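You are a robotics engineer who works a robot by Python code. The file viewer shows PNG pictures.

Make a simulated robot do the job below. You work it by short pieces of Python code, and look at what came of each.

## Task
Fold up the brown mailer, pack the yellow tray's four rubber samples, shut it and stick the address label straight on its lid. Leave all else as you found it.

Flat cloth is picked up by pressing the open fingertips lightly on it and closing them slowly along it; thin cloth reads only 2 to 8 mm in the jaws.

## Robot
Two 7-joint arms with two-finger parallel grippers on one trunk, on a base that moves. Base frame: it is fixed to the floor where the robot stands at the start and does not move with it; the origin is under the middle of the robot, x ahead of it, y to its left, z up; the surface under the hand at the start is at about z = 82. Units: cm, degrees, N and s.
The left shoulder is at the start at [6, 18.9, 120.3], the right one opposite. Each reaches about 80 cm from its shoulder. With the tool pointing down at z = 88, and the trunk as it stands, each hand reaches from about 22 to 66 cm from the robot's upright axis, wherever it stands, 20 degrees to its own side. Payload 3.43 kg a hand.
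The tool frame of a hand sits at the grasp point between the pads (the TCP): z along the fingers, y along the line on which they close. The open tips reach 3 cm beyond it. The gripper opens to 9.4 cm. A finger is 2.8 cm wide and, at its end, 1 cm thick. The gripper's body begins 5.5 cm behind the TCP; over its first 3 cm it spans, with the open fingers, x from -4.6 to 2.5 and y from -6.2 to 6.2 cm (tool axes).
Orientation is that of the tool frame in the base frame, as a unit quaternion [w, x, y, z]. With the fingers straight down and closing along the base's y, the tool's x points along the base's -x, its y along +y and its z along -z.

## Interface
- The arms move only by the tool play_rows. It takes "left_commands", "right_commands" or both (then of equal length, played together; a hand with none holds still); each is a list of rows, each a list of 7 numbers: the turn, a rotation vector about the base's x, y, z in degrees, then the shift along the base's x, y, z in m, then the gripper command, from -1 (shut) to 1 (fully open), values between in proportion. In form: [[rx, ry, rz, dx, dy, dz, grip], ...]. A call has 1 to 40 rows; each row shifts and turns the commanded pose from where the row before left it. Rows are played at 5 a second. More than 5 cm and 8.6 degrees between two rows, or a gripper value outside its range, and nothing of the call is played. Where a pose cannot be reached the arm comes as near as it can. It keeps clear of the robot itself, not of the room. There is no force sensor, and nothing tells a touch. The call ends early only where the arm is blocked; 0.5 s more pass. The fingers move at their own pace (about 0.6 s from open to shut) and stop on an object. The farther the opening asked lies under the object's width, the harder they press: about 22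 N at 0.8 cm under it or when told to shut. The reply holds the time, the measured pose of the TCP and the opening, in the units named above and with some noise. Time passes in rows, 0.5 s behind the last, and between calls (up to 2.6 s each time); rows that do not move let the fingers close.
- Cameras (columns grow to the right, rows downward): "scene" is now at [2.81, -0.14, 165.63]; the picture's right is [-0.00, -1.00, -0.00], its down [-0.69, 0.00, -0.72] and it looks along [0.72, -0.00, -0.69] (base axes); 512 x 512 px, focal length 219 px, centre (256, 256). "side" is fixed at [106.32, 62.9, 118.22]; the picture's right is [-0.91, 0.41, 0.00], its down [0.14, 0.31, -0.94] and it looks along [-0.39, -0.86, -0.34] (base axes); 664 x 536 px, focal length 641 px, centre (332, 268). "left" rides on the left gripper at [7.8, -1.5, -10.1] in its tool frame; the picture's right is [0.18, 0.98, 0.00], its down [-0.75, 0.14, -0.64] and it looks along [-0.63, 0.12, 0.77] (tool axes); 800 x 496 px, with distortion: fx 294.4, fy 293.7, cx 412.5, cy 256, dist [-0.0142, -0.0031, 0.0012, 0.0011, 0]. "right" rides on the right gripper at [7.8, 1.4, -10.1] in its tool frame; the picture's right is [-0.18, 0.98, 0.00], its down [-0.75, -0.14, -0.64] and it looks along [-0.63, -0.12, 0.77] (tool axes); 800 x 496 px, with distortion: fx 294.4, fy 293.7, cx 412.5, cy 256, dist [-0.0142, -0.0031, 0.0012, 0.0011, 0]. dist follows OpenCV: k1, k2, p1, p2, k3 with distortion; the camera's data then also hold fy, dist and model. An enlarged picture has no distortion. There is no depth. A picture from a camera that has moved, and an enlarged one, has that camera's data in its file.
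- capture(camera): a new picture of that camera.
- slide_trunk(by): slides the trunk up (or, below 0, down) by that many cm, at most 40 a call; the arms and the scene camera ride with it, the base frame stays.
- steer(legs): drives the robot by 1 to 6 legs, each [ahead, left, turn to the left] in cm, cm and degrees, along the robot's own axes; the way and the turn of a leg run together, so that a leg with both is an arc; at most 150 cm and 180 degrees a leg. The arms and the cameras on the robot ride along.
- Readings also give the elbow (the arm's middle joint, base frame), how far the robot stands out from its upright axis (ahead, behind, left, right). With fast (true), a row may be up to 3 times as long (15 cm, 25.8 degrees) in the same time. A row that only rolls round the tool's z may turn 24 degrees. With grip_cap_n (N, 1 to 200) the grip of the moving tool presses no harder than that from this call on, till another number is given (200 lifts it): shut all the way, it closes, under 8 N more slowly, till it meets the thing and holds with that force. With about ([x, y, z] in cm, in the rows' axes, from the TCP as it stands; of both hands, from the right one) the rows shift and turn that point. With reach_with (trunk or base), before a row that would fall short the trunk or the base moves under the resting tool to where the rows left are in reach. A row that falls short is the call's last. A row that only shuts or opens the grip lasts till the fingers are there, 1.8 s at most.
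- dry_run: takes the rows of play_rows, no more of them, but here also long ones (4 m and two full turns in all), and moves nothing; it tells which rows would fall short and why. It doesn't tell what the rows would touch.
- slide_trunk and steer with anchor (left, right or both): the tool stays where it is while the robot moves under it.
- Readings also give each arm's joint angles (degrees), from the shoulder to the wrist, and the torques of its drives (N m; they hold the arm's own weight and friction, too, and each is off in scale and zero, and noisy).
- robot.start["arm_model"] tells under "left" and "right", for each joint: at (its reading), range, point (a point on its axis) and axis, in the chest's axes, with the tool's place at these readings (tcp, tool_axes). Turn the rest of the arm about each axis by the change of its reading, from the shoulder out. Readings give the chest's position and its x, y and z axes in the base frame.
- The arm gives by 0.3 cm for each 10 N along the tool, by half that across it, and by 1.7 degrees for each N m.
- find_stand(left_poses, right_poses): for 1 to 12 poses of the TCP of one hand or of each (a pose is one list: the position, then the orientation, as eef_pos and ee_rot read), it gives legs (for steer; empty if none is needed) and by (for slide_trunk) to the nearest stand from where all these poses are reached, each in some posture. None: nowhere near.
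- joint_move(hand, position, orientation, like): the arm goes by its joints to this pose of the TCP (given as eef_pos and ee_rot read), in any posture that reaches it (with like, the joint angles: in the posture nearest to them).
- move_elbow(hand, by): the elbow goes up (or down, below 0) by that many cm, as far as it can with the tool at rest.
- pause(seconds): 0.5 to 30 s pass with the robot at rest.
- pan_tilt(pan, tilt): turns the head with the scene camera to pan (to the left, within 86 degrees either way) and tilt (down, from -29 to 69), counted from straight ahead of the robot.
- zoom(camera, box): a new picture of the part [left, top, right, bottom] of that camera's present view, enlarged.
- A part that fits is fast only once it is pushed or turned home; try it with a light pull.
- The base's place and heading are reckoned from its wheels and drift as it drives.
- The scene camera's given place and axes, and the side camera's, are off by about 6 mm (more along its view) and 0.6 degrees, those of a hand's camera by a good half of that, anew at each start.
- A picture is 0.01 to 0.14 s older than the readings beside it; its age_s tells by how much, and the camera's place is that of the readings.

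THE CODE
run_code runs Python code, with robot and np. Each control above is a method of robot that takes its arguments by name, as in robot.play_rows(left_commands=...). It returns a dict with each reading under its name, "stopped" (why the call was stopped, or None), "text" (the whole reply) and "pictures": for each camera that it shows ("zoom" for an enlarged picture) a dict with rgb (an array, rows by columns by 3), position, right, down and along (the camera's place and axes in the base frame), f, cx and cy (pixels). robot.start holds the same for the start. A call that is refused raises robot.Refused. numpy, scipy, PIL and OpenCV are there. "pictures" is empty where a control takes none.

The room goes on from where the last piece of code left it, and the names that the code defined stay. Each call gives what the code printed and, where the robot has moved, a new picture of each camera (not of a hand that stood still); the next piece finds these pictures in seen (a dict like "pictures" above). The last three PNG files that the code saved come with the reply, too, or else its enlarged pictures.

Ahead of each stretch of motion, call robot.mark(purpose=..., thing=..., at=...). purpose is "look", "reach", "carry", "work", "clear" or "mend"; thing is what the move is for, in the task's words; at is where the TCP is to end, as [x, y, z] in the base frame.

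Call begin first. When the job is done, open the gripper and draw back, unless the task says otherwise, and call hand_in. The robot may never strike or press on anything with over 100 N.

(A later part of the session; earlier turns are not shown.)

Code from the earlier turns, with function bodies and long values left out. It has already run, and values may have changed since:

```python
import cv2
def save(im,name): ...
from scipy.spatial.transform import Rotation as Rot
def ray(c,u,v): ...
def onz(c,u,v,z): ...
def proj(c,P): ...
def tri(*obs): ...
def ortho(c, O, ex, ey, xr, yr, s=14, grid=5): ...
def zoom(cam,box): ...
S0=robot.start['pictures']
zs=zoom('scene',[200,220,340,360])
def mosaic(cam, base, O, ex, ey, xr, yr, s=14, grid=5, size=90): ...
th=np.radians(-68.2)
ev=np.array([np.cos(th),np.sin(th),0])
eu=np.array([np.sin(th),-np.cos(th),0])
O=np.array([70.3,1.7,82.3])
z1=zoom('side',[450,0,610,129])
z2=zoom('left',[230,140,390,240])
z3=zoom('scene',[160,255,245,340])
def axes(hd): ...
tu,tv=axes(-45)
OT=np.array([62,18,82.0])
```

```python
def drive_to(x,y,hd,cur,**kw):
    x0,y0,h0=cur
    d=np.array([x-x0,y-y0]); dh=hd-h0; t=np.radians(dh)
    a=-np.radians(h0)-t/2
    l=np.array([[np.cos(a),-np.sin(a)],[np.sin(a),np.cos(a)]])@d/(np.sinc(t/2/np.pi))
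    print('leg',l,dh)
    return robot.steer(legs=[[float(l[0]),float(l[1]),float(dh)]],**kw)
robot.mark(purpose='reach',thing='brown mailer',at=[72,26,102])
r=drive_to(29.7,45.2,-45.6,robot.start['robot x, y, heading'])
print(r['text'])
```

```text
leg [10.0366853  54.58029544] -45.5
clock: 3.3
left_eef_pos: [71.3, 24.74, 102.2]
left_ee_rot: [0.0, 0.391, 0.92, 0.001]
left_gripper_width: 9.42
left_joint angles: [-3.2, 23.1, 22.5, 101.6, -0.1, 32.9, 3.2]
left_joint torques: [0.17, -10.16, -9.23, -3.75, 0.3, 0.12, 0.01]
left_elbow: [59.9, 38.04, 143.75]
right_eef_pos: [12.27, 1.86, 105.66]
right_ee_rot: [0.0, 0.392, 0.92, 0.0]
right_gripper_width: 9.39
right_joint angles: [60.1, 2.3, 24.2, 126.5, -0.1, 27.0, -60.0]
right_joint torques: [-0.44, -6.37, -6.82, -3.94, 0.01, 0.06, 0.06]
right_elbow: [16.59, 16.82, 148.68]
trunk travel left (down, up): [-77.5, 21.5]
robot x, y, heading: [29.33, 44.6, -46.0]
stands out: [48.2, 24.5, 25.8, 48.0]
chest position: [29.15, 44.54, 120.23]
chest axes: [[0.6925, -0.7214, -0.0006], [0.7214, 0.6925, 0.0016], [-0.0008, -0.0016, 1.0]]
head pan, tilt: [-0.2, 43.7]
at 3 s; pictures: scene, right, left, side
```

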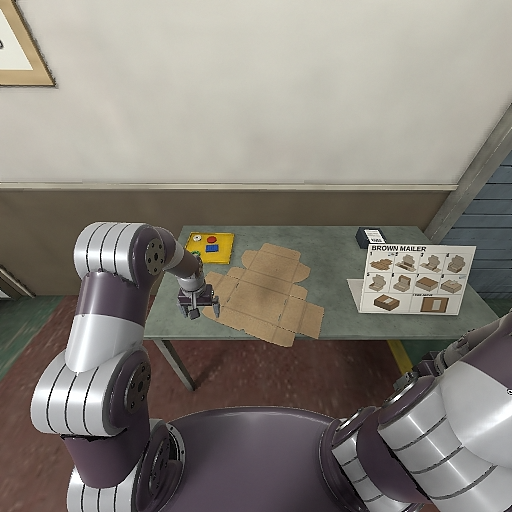

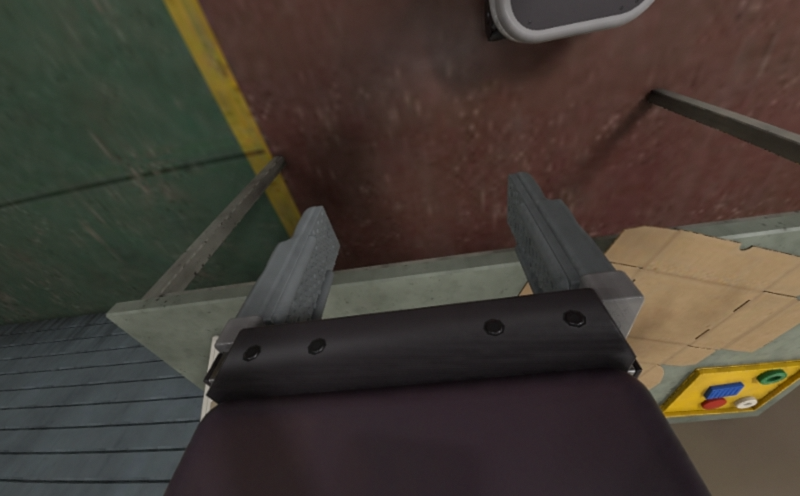

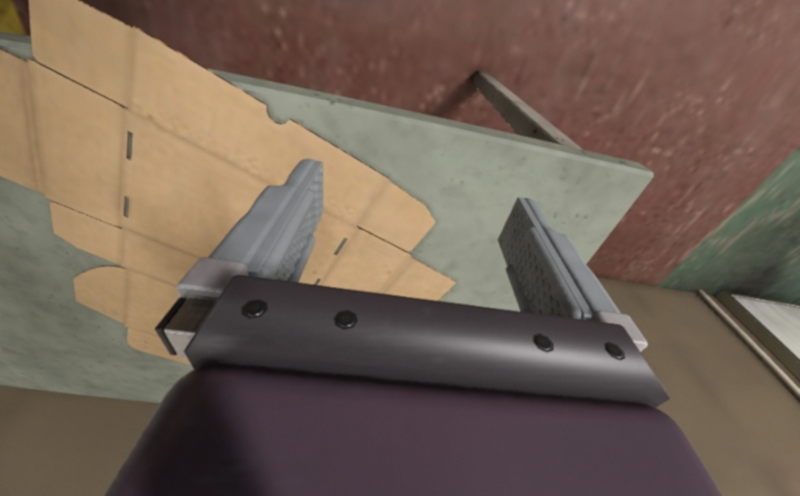

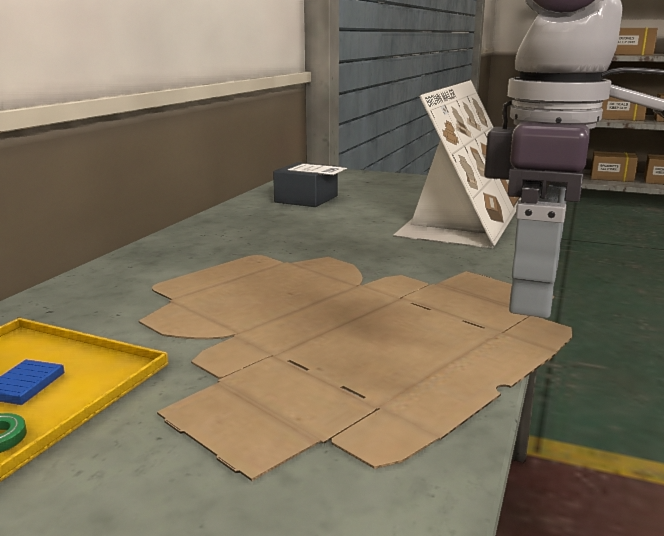

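```python
from scipy.optimize import least_squares
from scipy.ndimage import map_coordinates, gaussian_filter
ST=r
S1=dict(seen)
TH=0.3
def mir(p): return [(-a,b) for a,b in p][::-1]
PAN={}
PAN['base']=[(-12.35,-8.06),(12.35,-8.06),(12.35,8.06),(-12.35,8.06)]
PAN['front']=[(-12.13,-15.8),(-1,-15.8),(-0.7,-15.1),(0,-14.8),(0.7,-15.1),(1,-15.8),(12.13,-15.8),(12.13,-8.06),(-12.13,-8.06)]
PAN['back']=[(-12.13,8.06),(12.13,8.06),(12.13,15.85),(-12.13,15.85)]
PAN['lid']=[(-11.38,15.85),(11.38,15.85),(11.38,31.62),(-11.38,31.62)]
PAN['tuck']=[(-10.93,31.62),(10.93,31.62),(10.93,36.6),(10.64,37.7),(9.83,38.5),(8.73,38.8),(-8.73,38.8),(-9.83,38.5),(-10.64,37.7),(-10.93,36.6)]
Rp={'eb':[(12.13,8.4),(19.55,8.4),(19.85,8.7),(19.85,14.0),(17.5,15.25),(12.13,15.62)],
    'ef':[(12.13,-15.62),(17.5,-15.25),(19.85,-14.0),(19.85,-8.7),(19.55,-8.4),(12.13,-8.4)],
    'side':[(12.35,-8.22),(20.28,-8.22),(20.28,8.22),(12.35,8.22)],
    'sp':[(20.28,-7.85),(20.82,-7.85),(20.82,7.85),(20.28,7.85)],
    'in':[(20.82,-7.85),(28.44,-7.56),(28.44,-5.95),(28.75,-5.75),(28.75,-2.85),(28.44,-2.65),(28.44,2.65),(28.75,2.85),(28.75,5.75),(28.44,5.95),(28.44,7.56),(20.82,7.85)],
    'dust':[(11.38,16.15),(13.25,16.55),(14.95,17.7),(16.7,20.05),(18.22,22.8),(18.22,28.6),(11.38,30.87)]}
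for k,v in Rp.items(): PAN[k+'R']=v; PAN[k+'L']=mir(v)
# parent, point on the hinge, axis (positive = folding up/in)
HIN={'front':('base',(0,-8.06),(-1,0,0)),'back':('base',(0,8.06),(1,0,0)),'lid':('back',(0,15.85),(1,0,0)),'tuck':('lid',(0,31.62),(1,0,0))}
for s,n in((1,'R'),(-1,'L')):
    ax=(0,-s,0)
    HIN['ef'+n]=('front',(s*12.13,0),ax);HIN['eb'+n]=('back',(s*12.13,0),ax);HIN['side'+n]=('base',(s*12.35,0),ax)
    HIN['sp'+n]=('side'+n,(s*20.28,0),ax);HIN['in'+n]=('sp'+n,(s*20.82,0),ax);HIN['dust'+n]=('lid',(s*11.38,0),ax)
HZ=[-0.15]   # hinge height relative to the inner face
def Tm(R=np.eye(3),p=(0,0,0)):
    T=np.eye(4);T[:3,:3]=R;T[:3,3]=p;return T
def RV(ax,deg): return Rot.from_rotvec(np.array(ax,float)/np.linalg.norm(ax)*np.radians(deg)).as_matrix()
def ap(T,P): return np.asarray(P,float)@T[:3,:3].T+T[:3,3]
def frames(B,ang):
    F={'base':B}
    for k,(par,p,ax) in HIN.items():
        R=RV(ax,ang.get(k,0)); p=np.array([p[0],p[1],HZ[0]])
        F[k]=F[par]@Tm(R,p-R@p)
    return F
def boxT(x,y,z,yaw): return Tm(RV((0,0,1),yaw),(x,y,z))   # yaw: direction of the box's u axis; z: inner (top) face
def P3(k,z=0): return np.array([(a,b,z) for a,b in PAN[k]])
def overlay(c,B,ang,col=(0,255,255),im=None,scale=1,keys=None):
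    im=c['rgb'].copy() if im is None else im
    if scale!=1: im=cv2.resize(im,None,fx=scale,fy=scale,interpolation=cv2.INTER_CUBIC)
    for k,T in frames(B,ang).items():
        if keys and k not in keys: continue
        P=P3(k); Q=np.concatenate([np.linspace(P[i],P[(i+1)%len(P)],6) for i in range(len(P))])
        uv=proj(c,ap(T,Q))
        for a,b in zip(uv[:-1],uv[1:]):
            if a[0]<-2000 or b[0]<-2000 or np.abs(np.r_[a,b]).max()>5000: continue
            cv2.line(im,tuple(((a*scale-.5)*16).astype(int)),tuple(((b*scale-.5)*16).astype(int)),col,1,cv2.LINE_AA,4)
    return im
def corr(c,d):
    # d: shift (right,down,along; cm) and turn (deg) in the camera's own axes
    M=np.stack([c['right'],c['down'],c['along']],1); U,_,Vt=np.linalg.svd(M); M=U@Vt
    M2=M@Rot.from_rotvec(np.radians(d[3:6])).as_matrix()
    o=dict(c); o['position']=np.array(c['position'])+M@d[:3]; o['right'],o['down'],o['along']=M2.T
    return o
zsc=zoom('scene',[195,228,330,363]); zsd=zoom('side',[120,200,600,536])
B0=boxT(70.3,1.4,82.3,-158)
for n,c in (('a',zsc),('b',S1['left']),('c',S1['right'])):
    save(overlay(c,B0,{},scale=1.5 if n=='a' else 1),n+'.png')
print({k:v for k,v in zsd.items() if k!='rgb'})
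```

```text
{'position': array([106.32,  62.9 , 118.22]), 'right': array([-0.9109,  0.4127,  0.    ]), 'down': array([ 0.1413,  0.3118, -0.9396]), 'along': array([-0.3877, -0.8558, -0.3423]), 'f': 886.1, 'cx': 293.3, 'cy': 165.3, 'age_s': 0.05}
at 3 s; pictures: a.png, b.png, c.png
```

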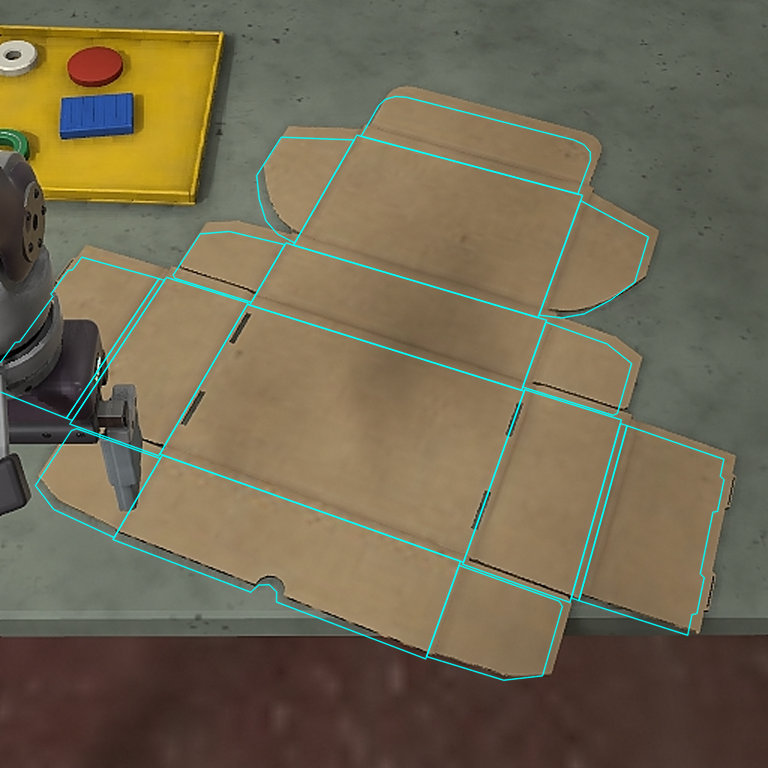

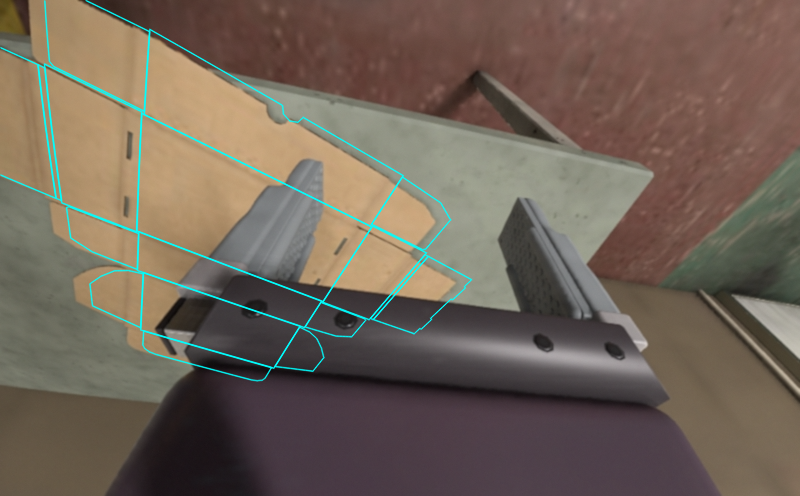

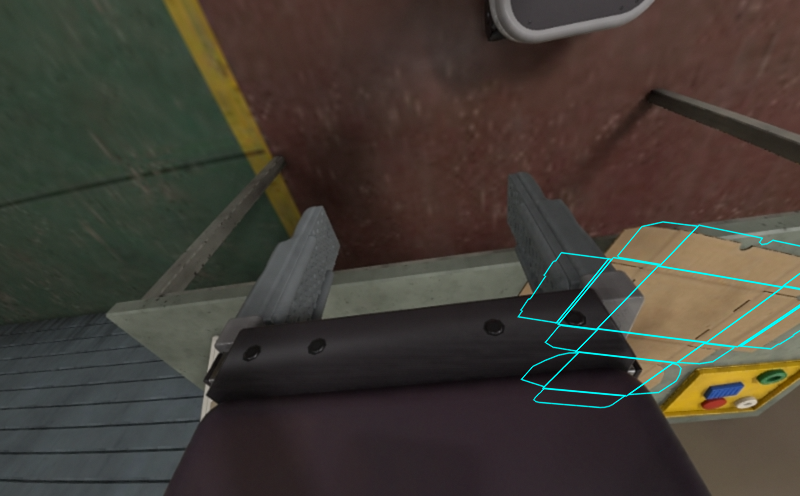

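```python
FREE={'front':[0,5],'tuck':[1,2,3,4,5,6,7,8,9],'ebR':[2,3,4],'efR':[0,1,2],'inR':[0,1,5,9,10],'dustR':[1,2,3,4,5]}
def free_edges(k):
    P=P3(k); n=len(P)
    if k in FREE: idx=FREE[k]
    elif k[:-1]+'R' in FREE and k[-1]=='L': idx=[(n-2-i)%n for i in FREE[k[:-1]+'R']]
    else: return []
    return [(P[i],P[(i+1)%n]) for i in idx]
def samples(keys=None,step=0.8):
    S=[]
    for k in PAN:
        if keys and k not in keys: continue
        for a,b in free_edges(k):
            L=np.linalg.norm(b-a); t=(b-a)/L; nrm=np.array([t[1],-t[0],0])
            for s in np.arange(0.4,L-0.3,step): S.append((k,a+t*s,t,nrm))
    return S
def cardness(rgb):
    f=gaussian_filter(rgb.astype(float),(0.7,0.7,0))
    R,G,Bc=f[...,0],f[...,1],f[...,2]
    return (G-Bc)/(R+G+Bc+10), (R-G)/(R+G+Bc+10), f
def find_edges(c,B,ang,rad,S=None):
    a1,a2,f=cardness(c['rgb']); F=frames(B,ang); out=[]; h,w=a1.shape
    for k,p,t,n in (S or samples()):
        T=F[k]; u0=proj(c,ap(T,p)); ut=proj(c,ap(T,p+t*0.2))-u0; un=proj(c,ap(T,p+n*0.2))-u0
        if not(rad+6<u0[0]<w-rad-6 and rad+6<u0[1]<h-rad-6): continue
        nn=np.array([ut[1],-ut[0]]); nn/=np.linalg.norm(nn)
        if nn@un<0: nn=-nn
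        pb=p-[0,0,TH]; ub=proj(c,ap(T,pb))
        if (ub-u0)@nn>0.7: continue      # keep only edges whose cut face is hidden
        s=np.arange(-rad-5,rad+5.01,0.25); q=u0+s[:,None]*nn-0.5
        g=map_coordinates(a1,[q[:,1],q[:,0]],order=1); g2=map_coordinates(a2,[q[:,1],q[:,0]],order=1); R=map_coordinates(f[...,0],[q[:,1],q[:,0]],order=1)
        card=(g>0.055)&(g2>0.035)
        tr=[i for i in range(20,len(s)-20) if card[i-1] and not card[i] and card[i-18:i].all() and not card[i+4:i+19].any()]
        if not tr: continue
        i=min(tr,key=lambda i:abs(s[i]))
        if not((g[i+16]>0.008 and g2[i+16]<0.01) or (g2[i+16]>0.07 and g[i+16]<0.04)): continue
        dR=-np.gradient(R)[i-10:i+11]; j=np.argmax(dR)
        if dR[j]<0.8: continue
        wgt=np.clip(dR-0.5*dR[j],0,None); ss=(wgt*s[i-10:i+11]).sum()/wgt.sum()
        out.append((k,p,u0+ss*nn,nn))
    return out
def edge_res(c,B,ang,E,sc=1):
    F=frames(B,ang)
    P=np.array([ap(F[k],p*[sc,sc,1]) for k,p,_,_ in E]); U=np.array([e[2] for e in E]); N=np.array([e[3] for e in E])
    return ((proj(c,P)-U)*N).sum(1)
def fit_view(c,B,rads=(22,12,6,4)):
    x=np.zeros(6)
    mk=lambda x:B@Tm(Rot.from_rotvec(np.radians(x[3:])).as_matrix(),x[:3])
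    for rad in rads:
        E=find_edges(c,mk(x),{},rad)
        s=least_squares(lambda x:np.r_[edge_res(c,mk(x),{},E),x*[.3,.3,1,1,1,.5]],x,loss='soft_l1',f_scale=1.0); x=s.x
    res=edge_res(c,mk(x),{},E)
    E=[e for e,r_ in zip(E,res) if abs(r_)<2]
    print(len(E),'rms %.2f'%np.sqrt(np.mean(res[abs(res)<2]**2)),x.round(2))
    return E,mk(x)
views=[('scene',0,zs),('left',0,S0['left']),('right',0,S0['right']),('side',0,zsd),('scene',1,zsc),('left',1,S1['left']),('right',1,S1['right'])]
EV=[]
ims=[]
for n,st,c in views:
    print(n,st,end=' ')
    E,Bv=fit_view(c,B0); EV.append((n,st,c,E))
    im=overlay(c,Bv,{})
    for e in E: cv2.circle(im,tuple(e[2].astype(int)),2,(255,0,0),-1)
    ims.append(im)
save(np.vstack([ims[1],ims[5]]),'a.png');save(np.vstack([ims[2],ims[6]]),'b.png');save(np.hstack([ims[0],ims[4],ims[3][:512]]),'c.png')
```

```text
scene 0 182 rms 0.23 [ 1.26 -0.89  1.61 -0.38  0.32  0.52]
left 0 84 rms 0.22 [ 1.32  0.9  -0.03 -0.01 -0.14 -0.55]
right 0 74 rms 0.14 [ 1.13  1.31 -0.11 -0.31 -0.13 -0.17]
side 0 114 rms 0.17 [ 0.26  0.31  0.01  0.03  0.01 -0.17]
scene 1 147 rms 0.23 [ 0.64 -0.03  1.48  0.11  0.48 -0.39]
left 1 68 rms 0.15 [ 1.6   0.81 -0.07 -0.07 -0.03 -1.5 ]
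right 1 43 rms 0.13 [ 2.51  1.37 -0.15 -0.13  0.17 -1.08]
at 3 s; pictures: a.png, b.png, c.png
```

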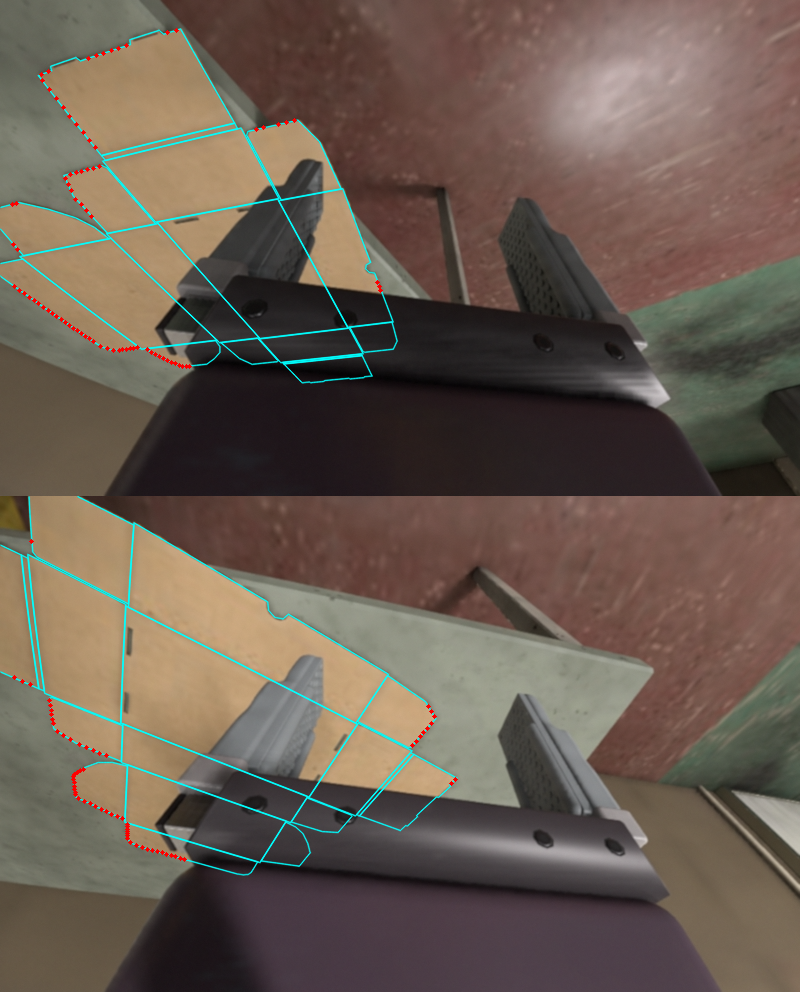

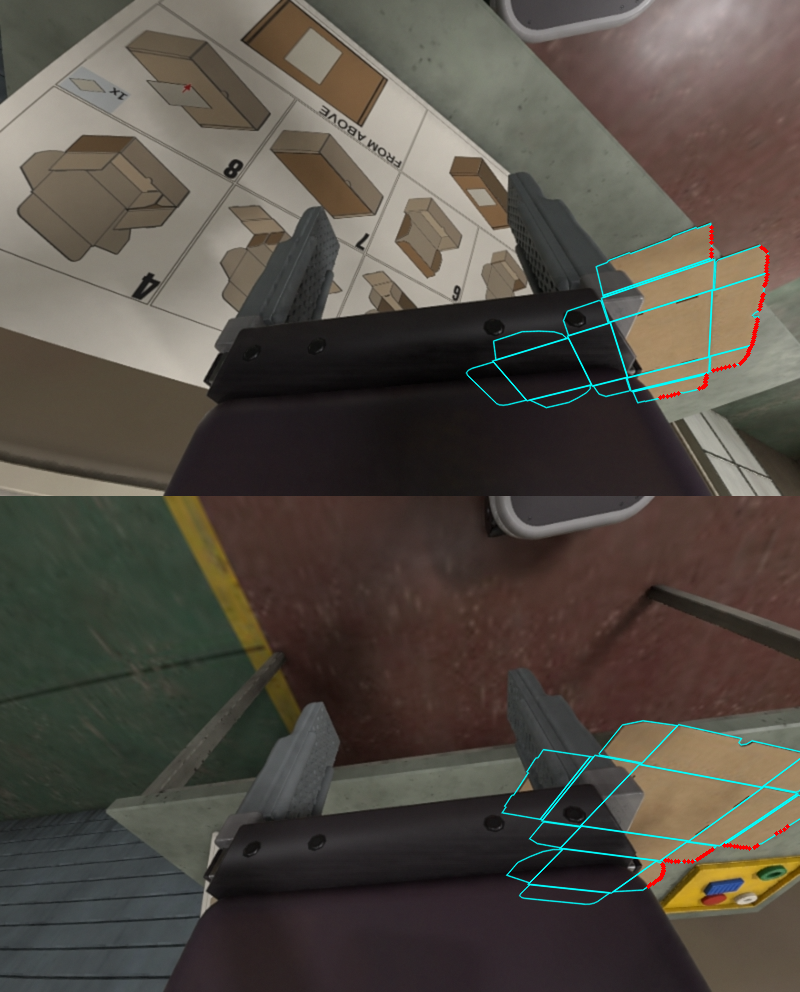

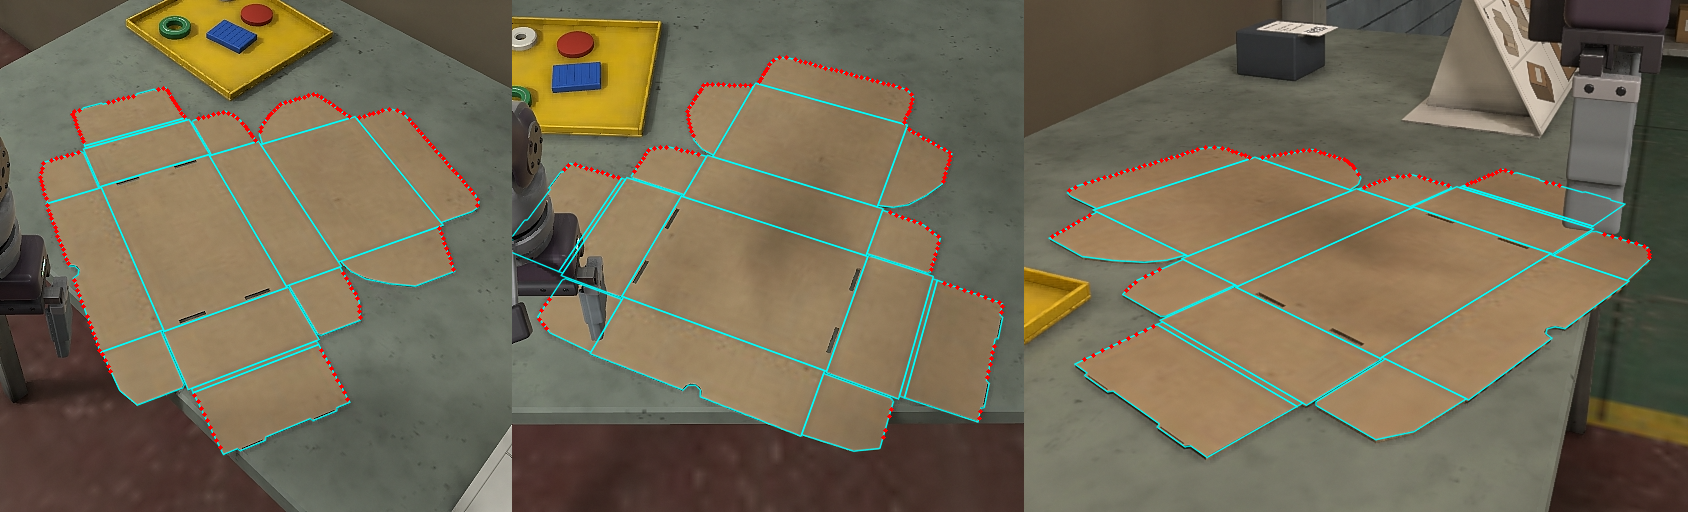

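```python
names=['scene','left','right','side']
def unpack(x):
    cc={n:x[6*i:6*i+6] for i,n in enumerate(names)}
    z,sc=x[24],x[25]
    Bs=[boxT(x[26],x[27],z,x[28]),boxT(x[29],x[30],z,x[31])]
    return cc,sc,Bs,x[32:].reshape(-1,6)
def BA(x):
    cc,sc,Bs,pv=unpack(x); out=[]
    for i,(n,st,c,E) in enumerate(EV):
        out.append(edge_res(corr(c,cc[n]+pv[i]),Bs[st],{},E,sc)/0.6)
    for n in names:
        s=0.6 if n in('scene','side') else 0.35
        out.append(cc[n]/np.array([s/1.4,s/1.4,s*1.3,s/1.2,s/1.2,s/1.2]))
    out.append((pv/np.array([.05,.05,.05,.08,.08,.08])).ravel())
    out.append([(x[24]-82.3)/0.5])
    return np.concatenate(out)
x0=np.r_[np.zeros(24),82.3,1,70,1,-158,69,0,-159,np.zeros(6*len(EV))]
s=least_squares(BA,x0); cc,sc,Bs,pv=unpack(s.x)
sd=np.sqrt(np.diag(np.linalg.inv(s.jac.T@s.jac)))
np.set_printoptions(precision=2,suppress=True,linewidth=160)
for n in names: print(n,cc[n])
print(s.x[24:32],sd[24:32],sc)
def eefT(st,h):
    q=st[h+'_ee_rot']; return Tm(Rot.from_quat([q[1],q[2],q[3],q[0]]).as_matrix(),st[h+'_eef_pos'])
def tipmarks(c,st,h,im=None):
    im=c['rgb'].copy() if im is None else im
    T=eefT(st,h); w=st[h+'_gripper_width']/2
    for sy in(-1,1):
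        for sx in(-1,1):
            for t in(0,1):
                u=proj(c,ap(T,[1.4*sx,sy*(w+t),3])); cv2.circle(im,tuple(((u-.5)*16).astype(int)),32,(255,0,0) if t else (0,255,0),-1,cv2.LINE_AA,4)
    return im
a=tipmarks(corr(zoom('left',[280,140,560,313]),cc['left']),ST,'left'); b=tipmarks(corr(zoom('right',[280,140,560,313]),cc['right']),ST,'right')
save(np.vstack([a,b]),'a.png')
save(tipmarks(corr(zoom('scene',[165,270,235,340]),cc['scene']),ST,'left'),'b.png')
```

```text
scene [ 0.11 -0.08  0.91 -0.23  0.76  0.14]
left [-0.01  0.11 -0.06 -0.1   0.25 -0.33]
right [ 0.04 -0.19 -0.36 -0.22  0.04 -0.15]
side [-0.17 -0.18 -0.09 -0.02 -0.06 -0.05]
[  82.08    1.01   70.01    0.22 -158.1    69.42   -0.41 -159.06] [0.23 0.   0.26 0.2  0.15 0.23 0.21 0.16] 1.0117047753650137
at 3 s; pictures: a.png, b.png
```

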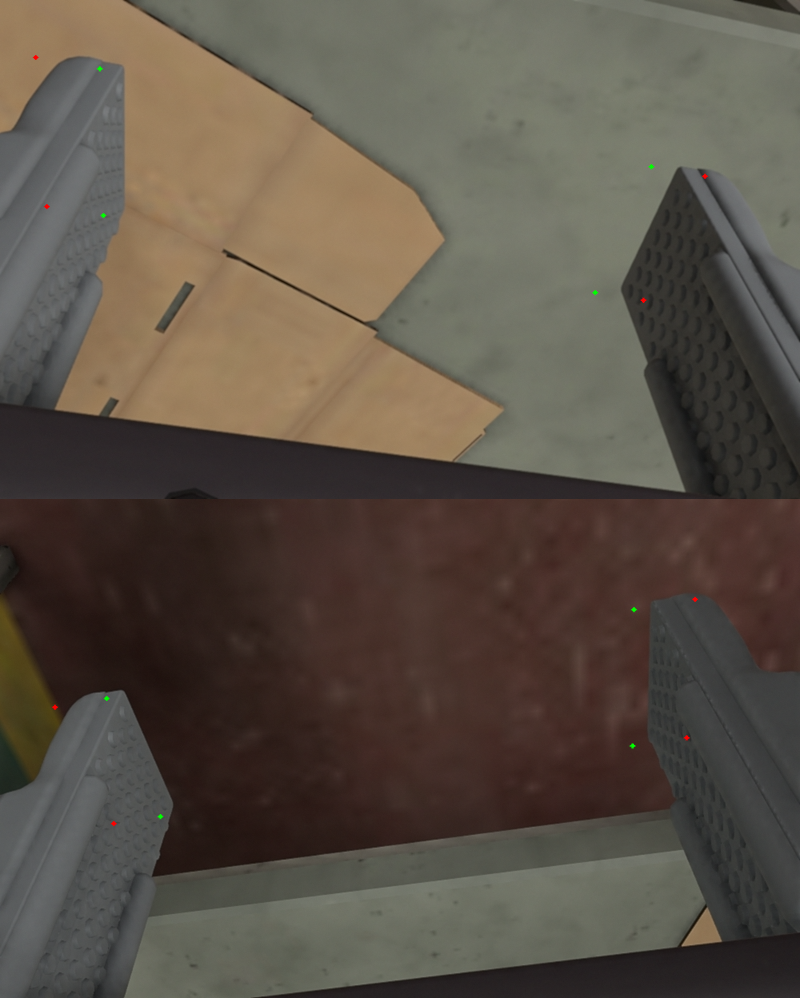

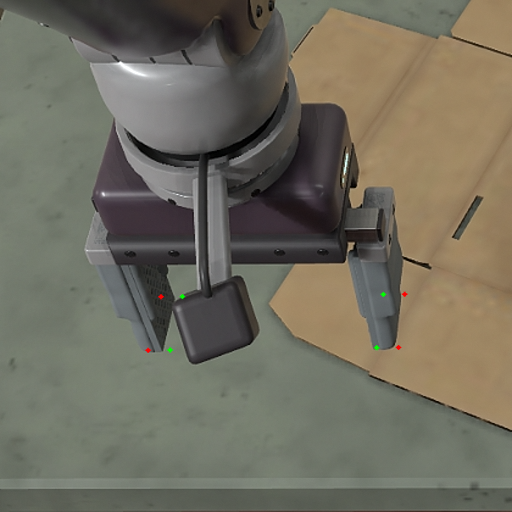

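```python
zl=zoom('left',[280,140,560,313]); zr=zoom('right',[280,140,560,313])
TIPOBS=[('left',zl,eefT(ST,'left'),ST['left_gripper_width'],[(1,-1,124.5,66),(-1,-1,124.5,210),(1,1,682,167),(-1,1,621,290)]),
        ('right',zr,eefT(ST,'right'),ST['right_gripper_width'],[(1,-1,123,192),(-1,-1,173.5,305),(1,1,652,102),(-1,1,649,241)])]
def nomT(c,h):
    # tool pose implied by the camera data, with the nominal mount
    return None
def BA2(x):
    out=[BA(x[:-3])]; cc,sc,Bs,pv=unpack(x[:-3]); g=x[-3:]
    for h,c,T,w,obs in TIPOBS:
        for sx,sy,u,v in obs:
            out.append((proj(corr(c,cc[h]),ap(T,[(1.4+g[0])*sx,sy*(w/2+g[1]),3+g[2]]))-[u,v])/4.0)
    out.append(g/[0.1,0.1,0.05])
    return np.concatenate(out)
s2=least_squares(BA2,np.r_[s.x,0,0,0]); cc,sc,Bs,pv=unpack(s2.x[:-3])
sd=np.sqrt(np.diag(np.linalg.inv(s2.jac.T@s2.jac)))
for n in names: print(n,cc[n])
print(s2.x[24:32],sd[24:32],sc,s2.x[-3:]); print(s2.fun[-19:-3]*4)
for h,c in(('left',zl),('right',zr)):
    T=eefT(ST,h); print(h,ap(np.linalg.inv(T),c['position']))
save(tipmarks(corr(zoom('scene',[165,270,235,340]),cc['scene']),ST,'left'),'b.png')
save(ortho(corr(S1['left'],cc['left']),Bs[1][:3,3]-[0,0,.3],*axes(-46),[-35,35],[-25,10],14),'a.png')
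save(ortho(corr(zsc,cc['scene']),Bs[1][:3,3]-[0,0,.3],*axes(-46),[-35,35],[-25,10],14),'c.png')
```

```text
scene [ 0.42 -0.11  1.2  -0.23  0.81  0.18]
left [-0.44  0.13  0.08 -0.1   0.2  -0.29]
right [-0.22 -0.04 -0.31 -0.22 -0.06 -0.18]
side [-0.42 -0.28  0.41 -0.02 -0.02 -0.02]
[  82.06    1.01   70.09   -0.18 -158.17   69.21   -0.75 -159.12] [0.19 0.   0.15 0.09 0.11 0.13 0.11 0.13] 1.0094905375267167 [-0.03  0.01  0.  ]
[-0.66  0.64  0.32  1.86 -2.84 -1.74 -0.15 -0.19 -1.17  0.08 -0.31  3.83  0.43  0.29  0.09 -3.75]
left [ 7.54 -1.3  -9.96]
right [  7.87   1.5  -10.03]
at 3 s; pictures: b.png, a.png, c.png
```

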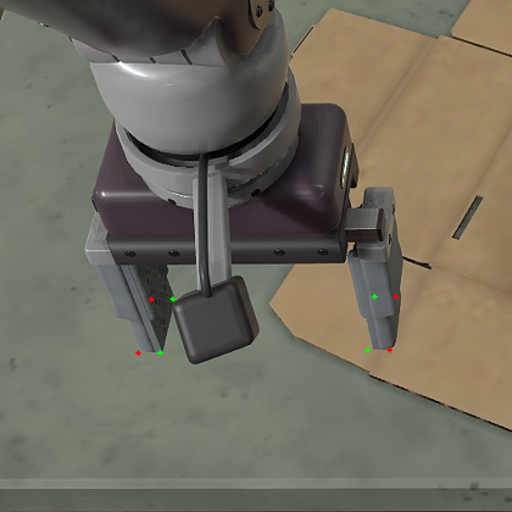

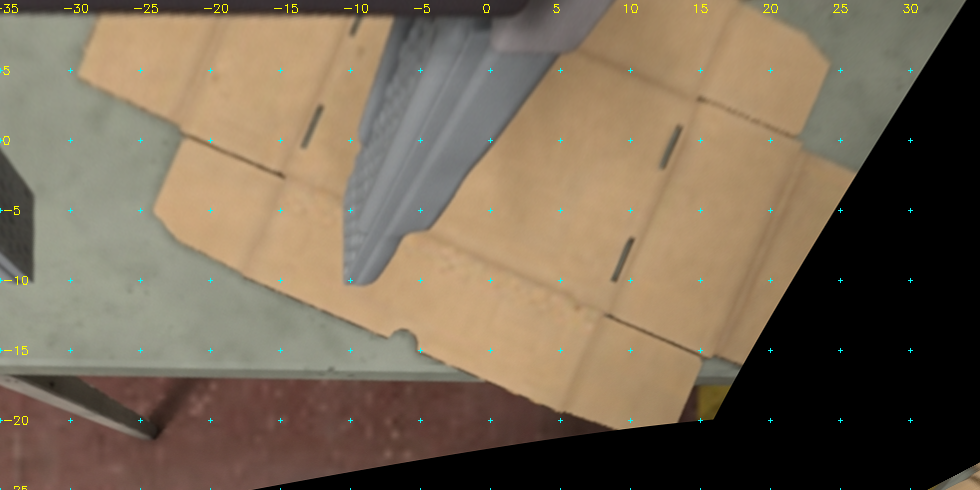

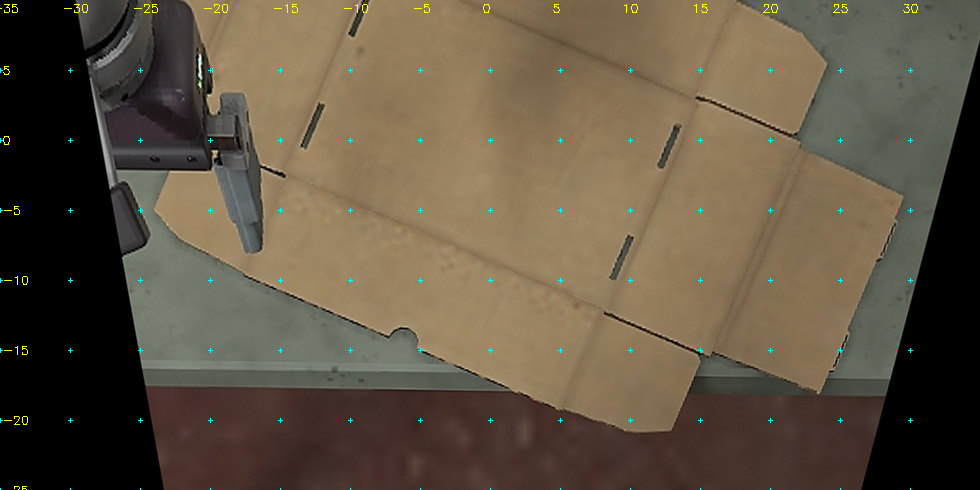

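```python
for i in range(4):
    r=robot.pause(seconds=0.5)
    cl=robot.capture(camera='left')['pictures']['left']; cr=robot.capture(camera='right')['pictures']['right']; cs=robot.capture(camera='scene')['pictures']['scene']
    print(r['left_eef_pos'],r['right_eef_pos'],r['robot x, y, heading'],cl['position'],cr['position'],cs['position'],ap(np.linalg.inv(eefT(r,'left')),cl['position']),ap(np.linalg.inv(eefT(r,'right')),cr['position']))
    print(r['left_joint torques'],r['left_ee_rot'],cl['along'],cs['along'])
print(S1['left']['position'],S1['right']['position'],S1['scene']['position'],zl['position'],zr['position'],zsc['position'])
```

```text
[71.46, 24.77, 102.25] [12.39, 2.0, 105.64] [29.32, 44.59, -46.0] [ 65.23  29.19 112.15] [  8.06   8.61 115.75] [ 31.03  42.5  165.63] [ 7.51 -1.4  -9.9 ] [  7.77   1.49 -10.1 ]
[0.78, -10.71, -9.18, -3.88, 0.35, 0.09, -0.04] [0.0, 0.391, 0.92, 0.001] [ 0.52 -0.37 -0.77] [ 0.5  -0.52 -0.69]
[71.47, 24.78, 102.25] [12.4, 2.0, 105.65] [29.32, 44.59, -46.0] [ 65.24  29.19 112.15] [  8.07   8.62 115.76] [ 31.05  42.51 165.63] [ 7.51 -1.41 -9.9 ] [  7.78   1.5  -10.1 ]
[0.46, -10.71, -9.53, -3.52, 0.38, 0.11, -0.04] [0.0, 0.391, 0.92, 0.001] [ 0.52 -0.37 -0.77] [ 0.5  -0.52 -0.69]
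[71.47, 24.78, 102.24] [12.4, 2.0, 105.65] [29.32, 44.59, -46.0] [ 65.24  29.19 112.15] [  8.07   8.62 115.75] [ 31.05  42.51 165.63] [ 7.51 -1.41 -9.91] [  7.78   1.5  -10.09]
[0.81, -10.79, -9.51, -3.22, 0.43, 0.12, -0.04] [0.0, 0.391, 0.92, 0.001] [ 0.52 -0.37 -0.77] [ 0.5  -0.52 -0.69]
[71.47, 24.77, 102.25] [12.4, 2.0, 105.65] [29.32, 44.59, -46.0] [ 65.24  29.19 112.15] [  8.07   8.62 115.76] [ 31.05  42.51 165.63] [ 7.51 -1.4  -9.9 ] [  7.78   1.5  -10.1 ]
[0.6, -10.63, -9.49, -3.27, 0.32, 0.12, -0.05] [0.0, 0.391, 0.92, 0.001] [ 0.52 -0.37 -0.77] [ 0.5  -0.52 -0.69]
[ 65.12  29.25 112.16] [  7.9    8.58 115.69] [ 30.9   42.44 165.63] [ 65.12  29.25 112.16] [  7.9    8.58 115.69] [ 30.9   42.44 165.63]
at 5 s; pictures: scene, side
```

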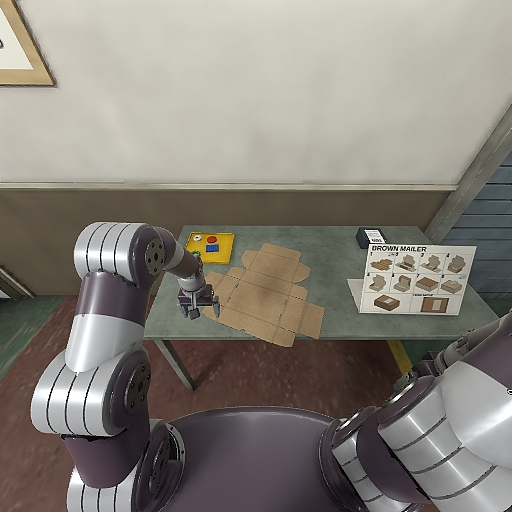

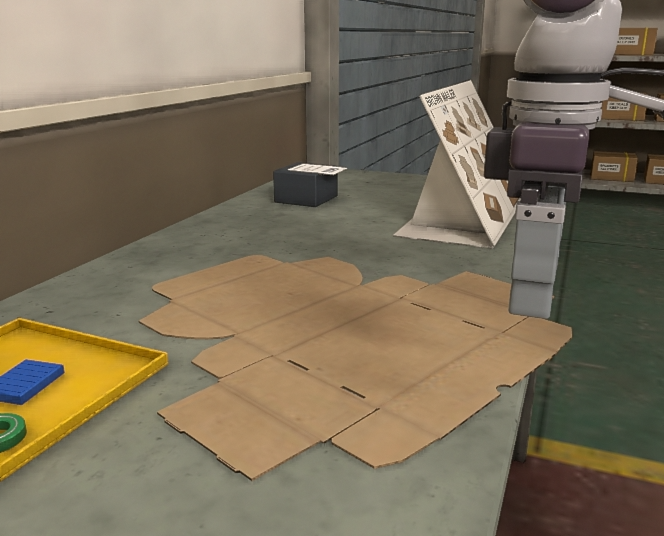

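```python
ST=r
def camT(c):
    M=np.stack([c['right'],c['down'],c['along']],1); U,_,Vt=np.linalg.svd(M); return Tm(U@Vt,c['position'])
def setT(c,T):
    o=dict(c); o['position']=T[:3,3].copy(); o['right'],o['down'],o['along']=T[:3,:3].T; return o
MN={}
for h,sy in(('left',-1),('right',1)):
    M=np.linalg.inv(eefT(robot.start,h))@camT(S0[h]); M[:3,3]=[7.8,1.47*sy,-10.1]; MN[h]=M
def handcam(c,st,h,M=None):
    # orientation from the picture's own data (finer), place from the hand's reading
    M=MN[h] if M is None else M
    R=camT(c)[:3,:3]@MN[h][:3,:3].T
    return setT(c,Tm(R,st[h+'_eef_pos'])@M)
zsc=zoom('scene',[195,228,330,363])
views=[('scene',0,zs),('left',0,handcam(S0['left'],robot.start,'left')),('right',0,handcam(S0['right'],robot.start,'right')),('side',0,zsd),
       ('scene',1,zsc),('left',1,handcam(zoom('left',[0,0,560,347]),ST,'left')),('right',1,handcam(zoom('right',[500,200,800,386]),ST,'right'))]
EV=[]
for n,st,c in views:
    E,Bv=fit_view(c,Bs[st],rads=(25,12,6,4)); EV.append((n,st,c,E))
def BA3(x):
    cc,sc,Bs,pv=unpack(x[:-3]); g=x[-3:]; out=[]
    for i,(n,st,c,E) in enumerate(EV):
        out.append(edge_res(corr(c,cc[n]+pv[i]),Bs[st],{},E,sc)/0.6)
        out.append(pv[i]/np.array([.15,.15,.15,.1,.1,.1]))
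    for n in names:
        s=0.6 if n in('scene','side') else 0.35
        out.append(cc[n]/np.array([s/1.4,s/1.4,s*1.3,s/1.2,s/1.2,s/1.2]))
    out.append([(x[24]-82.3)/0.5])
    for h,c,T,w,obs in TIPOBS:
        for sx,sy,u,v in obs:
            out.append((proj(corr(setT(c,MN[h]),cc[h]),[(1.4+g[0])*sx,sy*(w/2+g[1]),3+g[2]])-[u,v])/3.0)
    out.append(g/[0.1,0.1,0.05])
    return np.concatenate(out)
s3=least_squares(BA3,s2.x); cc,sc,Bs,pv=unpack(s3.x[:-3])
sd=np.sqrt(np.diag(np.linalg.inv(s3.jac.T@s3.jac)))
for n in names: print(n,cc[n])
print(s3.x[24:32],sd[24:32],sc,s3.x[-3:]); print(pv)
```

```text
182 rms 0.23 [ 0.48 -2.27  1.84 -0.38  0.32  0.69]
84 rms 0.22 [ 0.7  -0.67  0.32 -0.01 -0.14 -0.37]
74 rms 0.14 [ 0.28  0.23  0.12 -0.32 -0.12 -0.01]
114 rms 0.17 [-0.52 -1.07  0.24  0.03  0.01 -0.  ]
147 rms 0.19 [-1.14 -1.65  1.72  0.07  0.49  0.74]
55 rms 0.14 [-0.09 -0.83  0.47  0.05  0.19 -0.2 ]
43 rms 0.24 [ 0.5  -0.13  0.1  -0.14  0.25 -0.13]
scene [ 0.38 -0.17  0.84 -0.21  0.75  0.1 ]
left [-0.35  0.26  0.3  -0.03  0.21 -0.31]
right [-0.18 -0.17 -0.47 -0.22 -0.09 -0.24]
side [-0.4  -0.15 -0.15 -0.03 -0.1  -0.05]
[  81.97    1.01   70.26   -0.03 -158.09   69.31   -0.81 -158.99] [0.2  0.   0.19 0.14 0.12 0.17 0.16 0.14] 1.0146135086378179 [-0.02  0.04  0.  ]
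[[ 0.02  0.01  0.06  0.02  0.03 -0.01]
 [ 0.03 -0.01 -0.03 -0.07  0.05 -0.03]
 [ 0.01 -0.04 -0.04 -0.02 -0.    0.  ]
 [-0.05 -0.02 -0.01 -0.   -0.   -0.  ]
 [ 0.03 -0.03 -0.03 -0.03 -0.    0.01]
 [ 0.   -0.06  0.01  0.09 -0.01  0.01]
 [ 0.04  0.05 -0.01 -0.01  0.   -0.  ]]
at 5 s; pictures: 074_zoom.png, 075_zoom.png, 076_zoom.png
```

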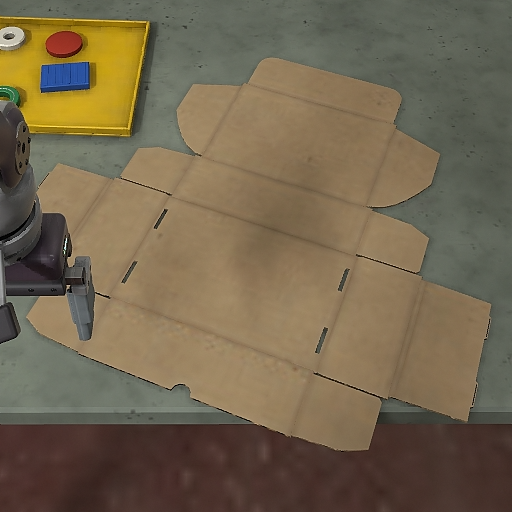

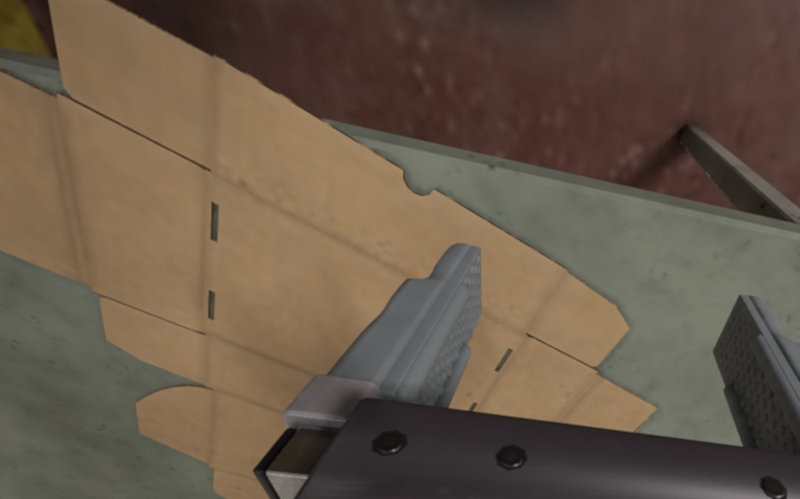

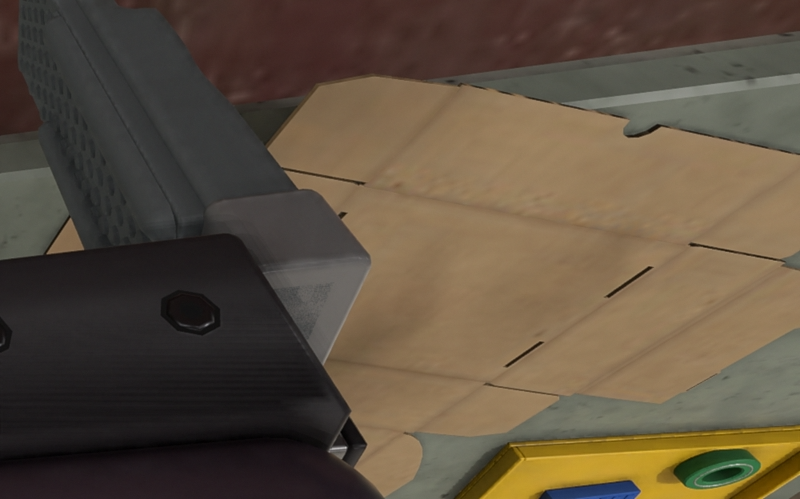

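```python
SC=1.012
for k in PAN: PAN[k]=[(a*SC,b*SC) for a,b in PAN[k]]
for k in HIN: HIN[k]=(HIN[k][0],(HIN[k][1][0]*SC,HIN[k][1][1]*SC),HIN[k][2])
CC={k:v.copy() for k,v in cc.items()}
B=Bs[1].copy(); B[2,3]=82.02
SIDE_FIX=Bs[1]@np.linalg.inv(Bs[0])
inv=np.linalg.inv
def cal(name,c,st=None):
    st=st or ST
    if name in('left','right'): return corr(handcam(c,st,name),CC[name])
    c=corr(c,CC[name])
    return setT(c,SIDE_FIX@camT(c)) if name=='side' else c
def view(name,box=None):
    c=zoom(name,box) if box is not None else robot.capture(camera=name)['pictures'][name]
    return cal(name,c)
def look(name,P,rad):
    # enlarged picture round a base-frame point, rad in cm
    c=view(name); u=proj(c,P); h,w=c['rgb'].shape[:2]
    d=(np.array(P)-c['position'])@c['along']; hh=min(max(rad*c['f']/d,h/16),h/2); ww=hh*w/h
    x=np.clip(u[0],ww,w-ww); y=np.clip(u[1],hh,h-hh)
    return view(name,[x-ww,y-hh,x+ww,y+hh])
def ori(z,x):
    z=np.array(z,float);z/=np.linalg.norm(z);x=np.array(x,float);x=x-z*(x@z);x/=np.linalg.norm(x)
    return np.stack([x,np.cross(z,x),z],1)
def pose(F,R,p,tp=(0,0,3)):
    # tool pose: tool point tp at p, with R and p given in frame F
    return F@Tm(R,np.array(p,float)-R@np.array(tp,float))
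def G(w): return float(np.clip(w/9.4*2-1,-1,1))
def lerpT(A,Bq,s):
    rv=Rot.from_matrix(Bq[:3,:3]@A[:3,:3].T).as_rotvec()
    return Tm(Rot.from_rotvec(rv*s).as_matrix()@A[:3,:3],A[:3,3]*(1-s)+Bq[:3,3]*s)
def dist(A,Bq): return np.linalg.norm(A[:3,3]-Bq[:3,3]),np.degrees(Rot.from_matrix(Bq[:3,:3]@A[:3,:3].T).magnitude())
CMD={h:eefT(ST,h) for h in('left','right')}; GR={'left':1.0,'right':1.0}
def path(h,wps,start=None,g0=None):
    # wps: (pose, grip or None, cm per row[, deg per row]); gives a list of (pose, grip)
    A=CMD[h] if start is None else start; g=GR[h] if g0 is None else g0
    ts=[0];Ps=[A];gs=[g]
    for w in wps:
        T,g2,v=w[:3]; om=w[3] if len(w)>3 else min(8.0,max(v*3.5,3))
        g2=gs[-1] if g2 is None else g2
        d,a=dist(Ps[-1],T); dt=max(d/v,a/om)
        if d<1e-6 and a<1e-6: dt=1/v
        ts.append(ts[-1]+dt);Ps.append(T);gs.append(g2)
    n=int(np.ceil(ts[-1]-1e-6)); out=[]
    for t in np.linspace(0,ts[-1],n+1)[1:]:
        i=min(max(np.searchsorted(ts,t-1e-9),1),len(ts)-1); s=(t-ts[i-1])/(ts[i]-ts[i-1])
        out.append((lerpT(Ps[i-1],Ps[i],s),gs[i-1]+(gs[i]-gs[i-1])*s))
    return out
def stretch(h,p,n):
    Q=[(CMD[h],GR[h])]+p; out=[]
    for t in np.linspace(0,len(p),n+1)[1:]:
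        i=min(int(t),len(p)-1); s=t-i; out.append((lerpT(Q[i][0],Q[i+1][0],s),Q[i][1]+(Q[i+1][1]-Q[i][1])*s))
    return out
def torows(A,p):
    rows=[]
    for T,g in p:
        rv=np.degrees(Rot.from_matrix(T[:3,:3]@A[:3,:3].T).as_rotvec())
        rows.append([float(a) for a in np.r_[rv,(T[:3,3]-A[:3,3])/100,np.clip(g,-1,1)]]); A=T
    return rows
def padto(p,n): return p+[p[-1]]*(n-len(p))
def dry(L=None,R=None):
    for h,p in(('left',L),('right',R)):
        if p:
            k=int(np.ceil(len(p)/40)); q=p[::-1][::k][::-1]
            print(h,len(p),'rows:',robot.dry_run(**{h+'_commands':torows(CMD[h],q)})['text'])
def play(L=None,R=None,**kw):
    global ST
    n=max(len(L or []),len(R or [])); P={h:padto(p,n) for h,p in(('left',L),('right',R)) if p}
    k=int(np.ceil(n/40)); m=int(np.ceil(n/k))
    for i in range(0,n,m):
        args={h+'_commands':torows(CMD[h],p[i:i+m]) for h,p in P.items()}
        ST=robot.play_rows(**args,**kw)
        for h,p in P.items(): CMD[h],GR[h]=p[i:i+m][-1]
        if ST['stopped']:
            print('STOPPED',ST['text'])
            for h in P: CMD[h]=eefT(ST,h)
            return False
    report(); return True
def report():
    for h in('left','right'):
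        T=eefT(ST,h)
        print(h,'tip(box)',ap(inv(B)@T,[0,0,3]),'err',T[:3,3]-CMD[h][:3,3],'%.1f deg'%dist(T,CMD[h])[1],'w',ST[h+'_gripper_width'],'q',ST[h+'_joint angles'],'tau',ST[h+'_joint torques'])
    print('t',ST['clock'],'chest',ST['chest position'])
# --- clearance check
def boxpts(lo,hi,st=0.35):
    ax=[np.linspace(a,b,max(2,int(np.ceil((b-a)/st))+1)) for a,b in zip(lo,hi)]
    X=np.stack(np.meshgrid(*ax,indexing='ij'),-1).reshape(-1,3)
    return X[(np.isclose(X,lo)|np.isclose(X,hi)).any(1)]
_cyl=np.array([(r*np.cos(a),r*np.sin(a),z) for z in np.arange(-25,-10,0.7) for r in [3.8 if z>-13.5 else 4.4] for a in np.linspace(0,2*np.pi,32)])
def gpts(h,w):
    sy=-1 if h=='left' else 1; D={}
    f=np.vstack([boxpts((-1.4,w/2,0.2),(1.4,w/2+1,3),0.25),boxpts((-1.5,w/2,-5.5),(1.5,w/2+1.5,0.2))])
    D['f+']=f;D['f-']=f*[1,-1,1]
    D['body']=np.vstack([boxpts((-2.5,-5.2,-10.3),(2.5,5.2,-5.5),0.5),boxpts((-4.6,-2,-9.5),(-2.5,2,-5.7),0.5)])
    D['wrist']=_cyl
    D['cam']=np.vstack([boxpts((6.6,1.6*sy-1.9,-13.3),(10.8,1.6*sy+1.9,-9.1),0.6),boxpts((3.5,sy-1,-13.5),(7,sy+1,-11.5),0.6)])
    return D
def polyd(P,Q):
    P=np.array(P); A=P; Bq=np.roll(P,-1,0); e=Bq-A
    d=Q[:,None,:]-A[None]; t=np.clip((d*e).sum(-1)/(e*e).sum(-1),0,1)
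    ds=np.linalg.norm(d-t[...,None]*e,axis=-1).min(1)
    y=Q[:,1:2]; c=((A[:,1]>y)!=(Bq[:,1]>y))&(Q[:,0:1]<A[:,0]+(y-A[:,1])*e[:,0]/np.where(e[:,1]==0,1e-9,e[:,1]))
    return np.where(c.sum(1)%2==1,-ds,ds)
def paneld(k,T,X):
    Q=ap(inv(T),X); dz=np.abs(Q[:,2]+TH/2)-TH/2; m=dz<4; out=np.full(len(X),4.0)
    if m.any():
        dp=polyd(PAN[k],Q[m,:2]); a=np.stack([dp,dz[m]],1)
        out[m]=np.linalg.norm(np.maximum(a,0),axis=1)+np.minimum(a.max(1),0)
    return out
def tabled(X):
    Q=ap(inv(TB),X); a=np.stack([-Q[:,1],Q[:,2]],1)
    return np.linalg.norm(np.maximum(a,0),axis=1)+np.minimum(a.max(1),0)
def clear(h,T,g,Bx,ang,lim=1.0,other=None):
    w=(g+1)*4.7; F=frames(Bx,ang); res=[]
    for n,X in gpts(h,w).items():
        X=ap(T,X); d=tabled(X).min()
        if d<lim: res.append('%s/table %.2f'%(n,d))
        for k,Tk in F.items():
            d=paneld(k,Tk,X).min()
            if d<lim: res.append('%s/%s %.2f'%(n,k,d))
    if other is not None:
        from scipy.spatial import cKDTree
        o='left' if h=='right' else 'right'
        Y=ap(other[0],np.vstack(list(gpts(o,(other[1]+1)*4.7).values()))); X=ap(T,np.vstack(list(gpts(h,w).values())))
        d=cKDTree(Y).query(X)[0].min()
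        if d<5: res.append('hands %.1f'%d)
    return res
# table edge from the scene picture
tu,tv=axes(-46)
cs=cal('scene',zsc)
im=ortho(cs,B[:3,3]-[0,0,.3],tu,tv,[-24,29],[-20,-13],20,grid=0)
for x0 in (-22,-15,-8,26):
    col=im[:,int((x0+24)*20):int((x0+26)*20)].mean((1,2)); gq=np.gradient(col)
    print(x0,[(round(-13-(i+.5)/20,2),round(gq[i],1)) for i in range(1,len(col)-1) if abs(gq[i])>2.0 and abs(gq[i])>=abs(gq[i-1]) and abs(gq[i])>=abs(gq[i+1])])
```

```text
-22 [(-15.93, np.float64(3.5)), (-16.57, np.float64(-16.8)), (-17.62, np.float64(4.4)), (-17.77, np.float64(-14.8)), (-17.98, np.float64(3.5))]
-15 [(-16.02, np.float64(5.0)), (-16.43, np.float64(2.1)), (-16.62, np.float64(-12.5)), (-17.73, np.float64(6.8)), (-17.88, np.float64(-20.6)), (-18.07, np.float64(2.2))]
-8 [(-13.38, np.float64(5.9)), (-13.53, np.float64(-20.8)), (-13.68, np.float64(6.5)), (-13.97, np.float64(-6.9)), (-14.22, np.float64(9.9)), (-16.12, np.float64(4.6)), (-16.52, np.float64(3.5)), (-16.68, np.float64(-13.2)), (-16.88, np.float64(3.0)), (-17.82, np.float64(8.1)), (-17.98, np.float64(-24.4)), (-18.18, np.float64(3.5))]
26 [(-16.52, np.float64(-2.4)), (-16.98, np.float64(5.5)), (-17.12, np.float64(-17.5)), (-18.43, np.float64(-16.1)), (-18.52, np.float64(5.3))]
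at 5 s; pictures: none, as the robot has not moved
```

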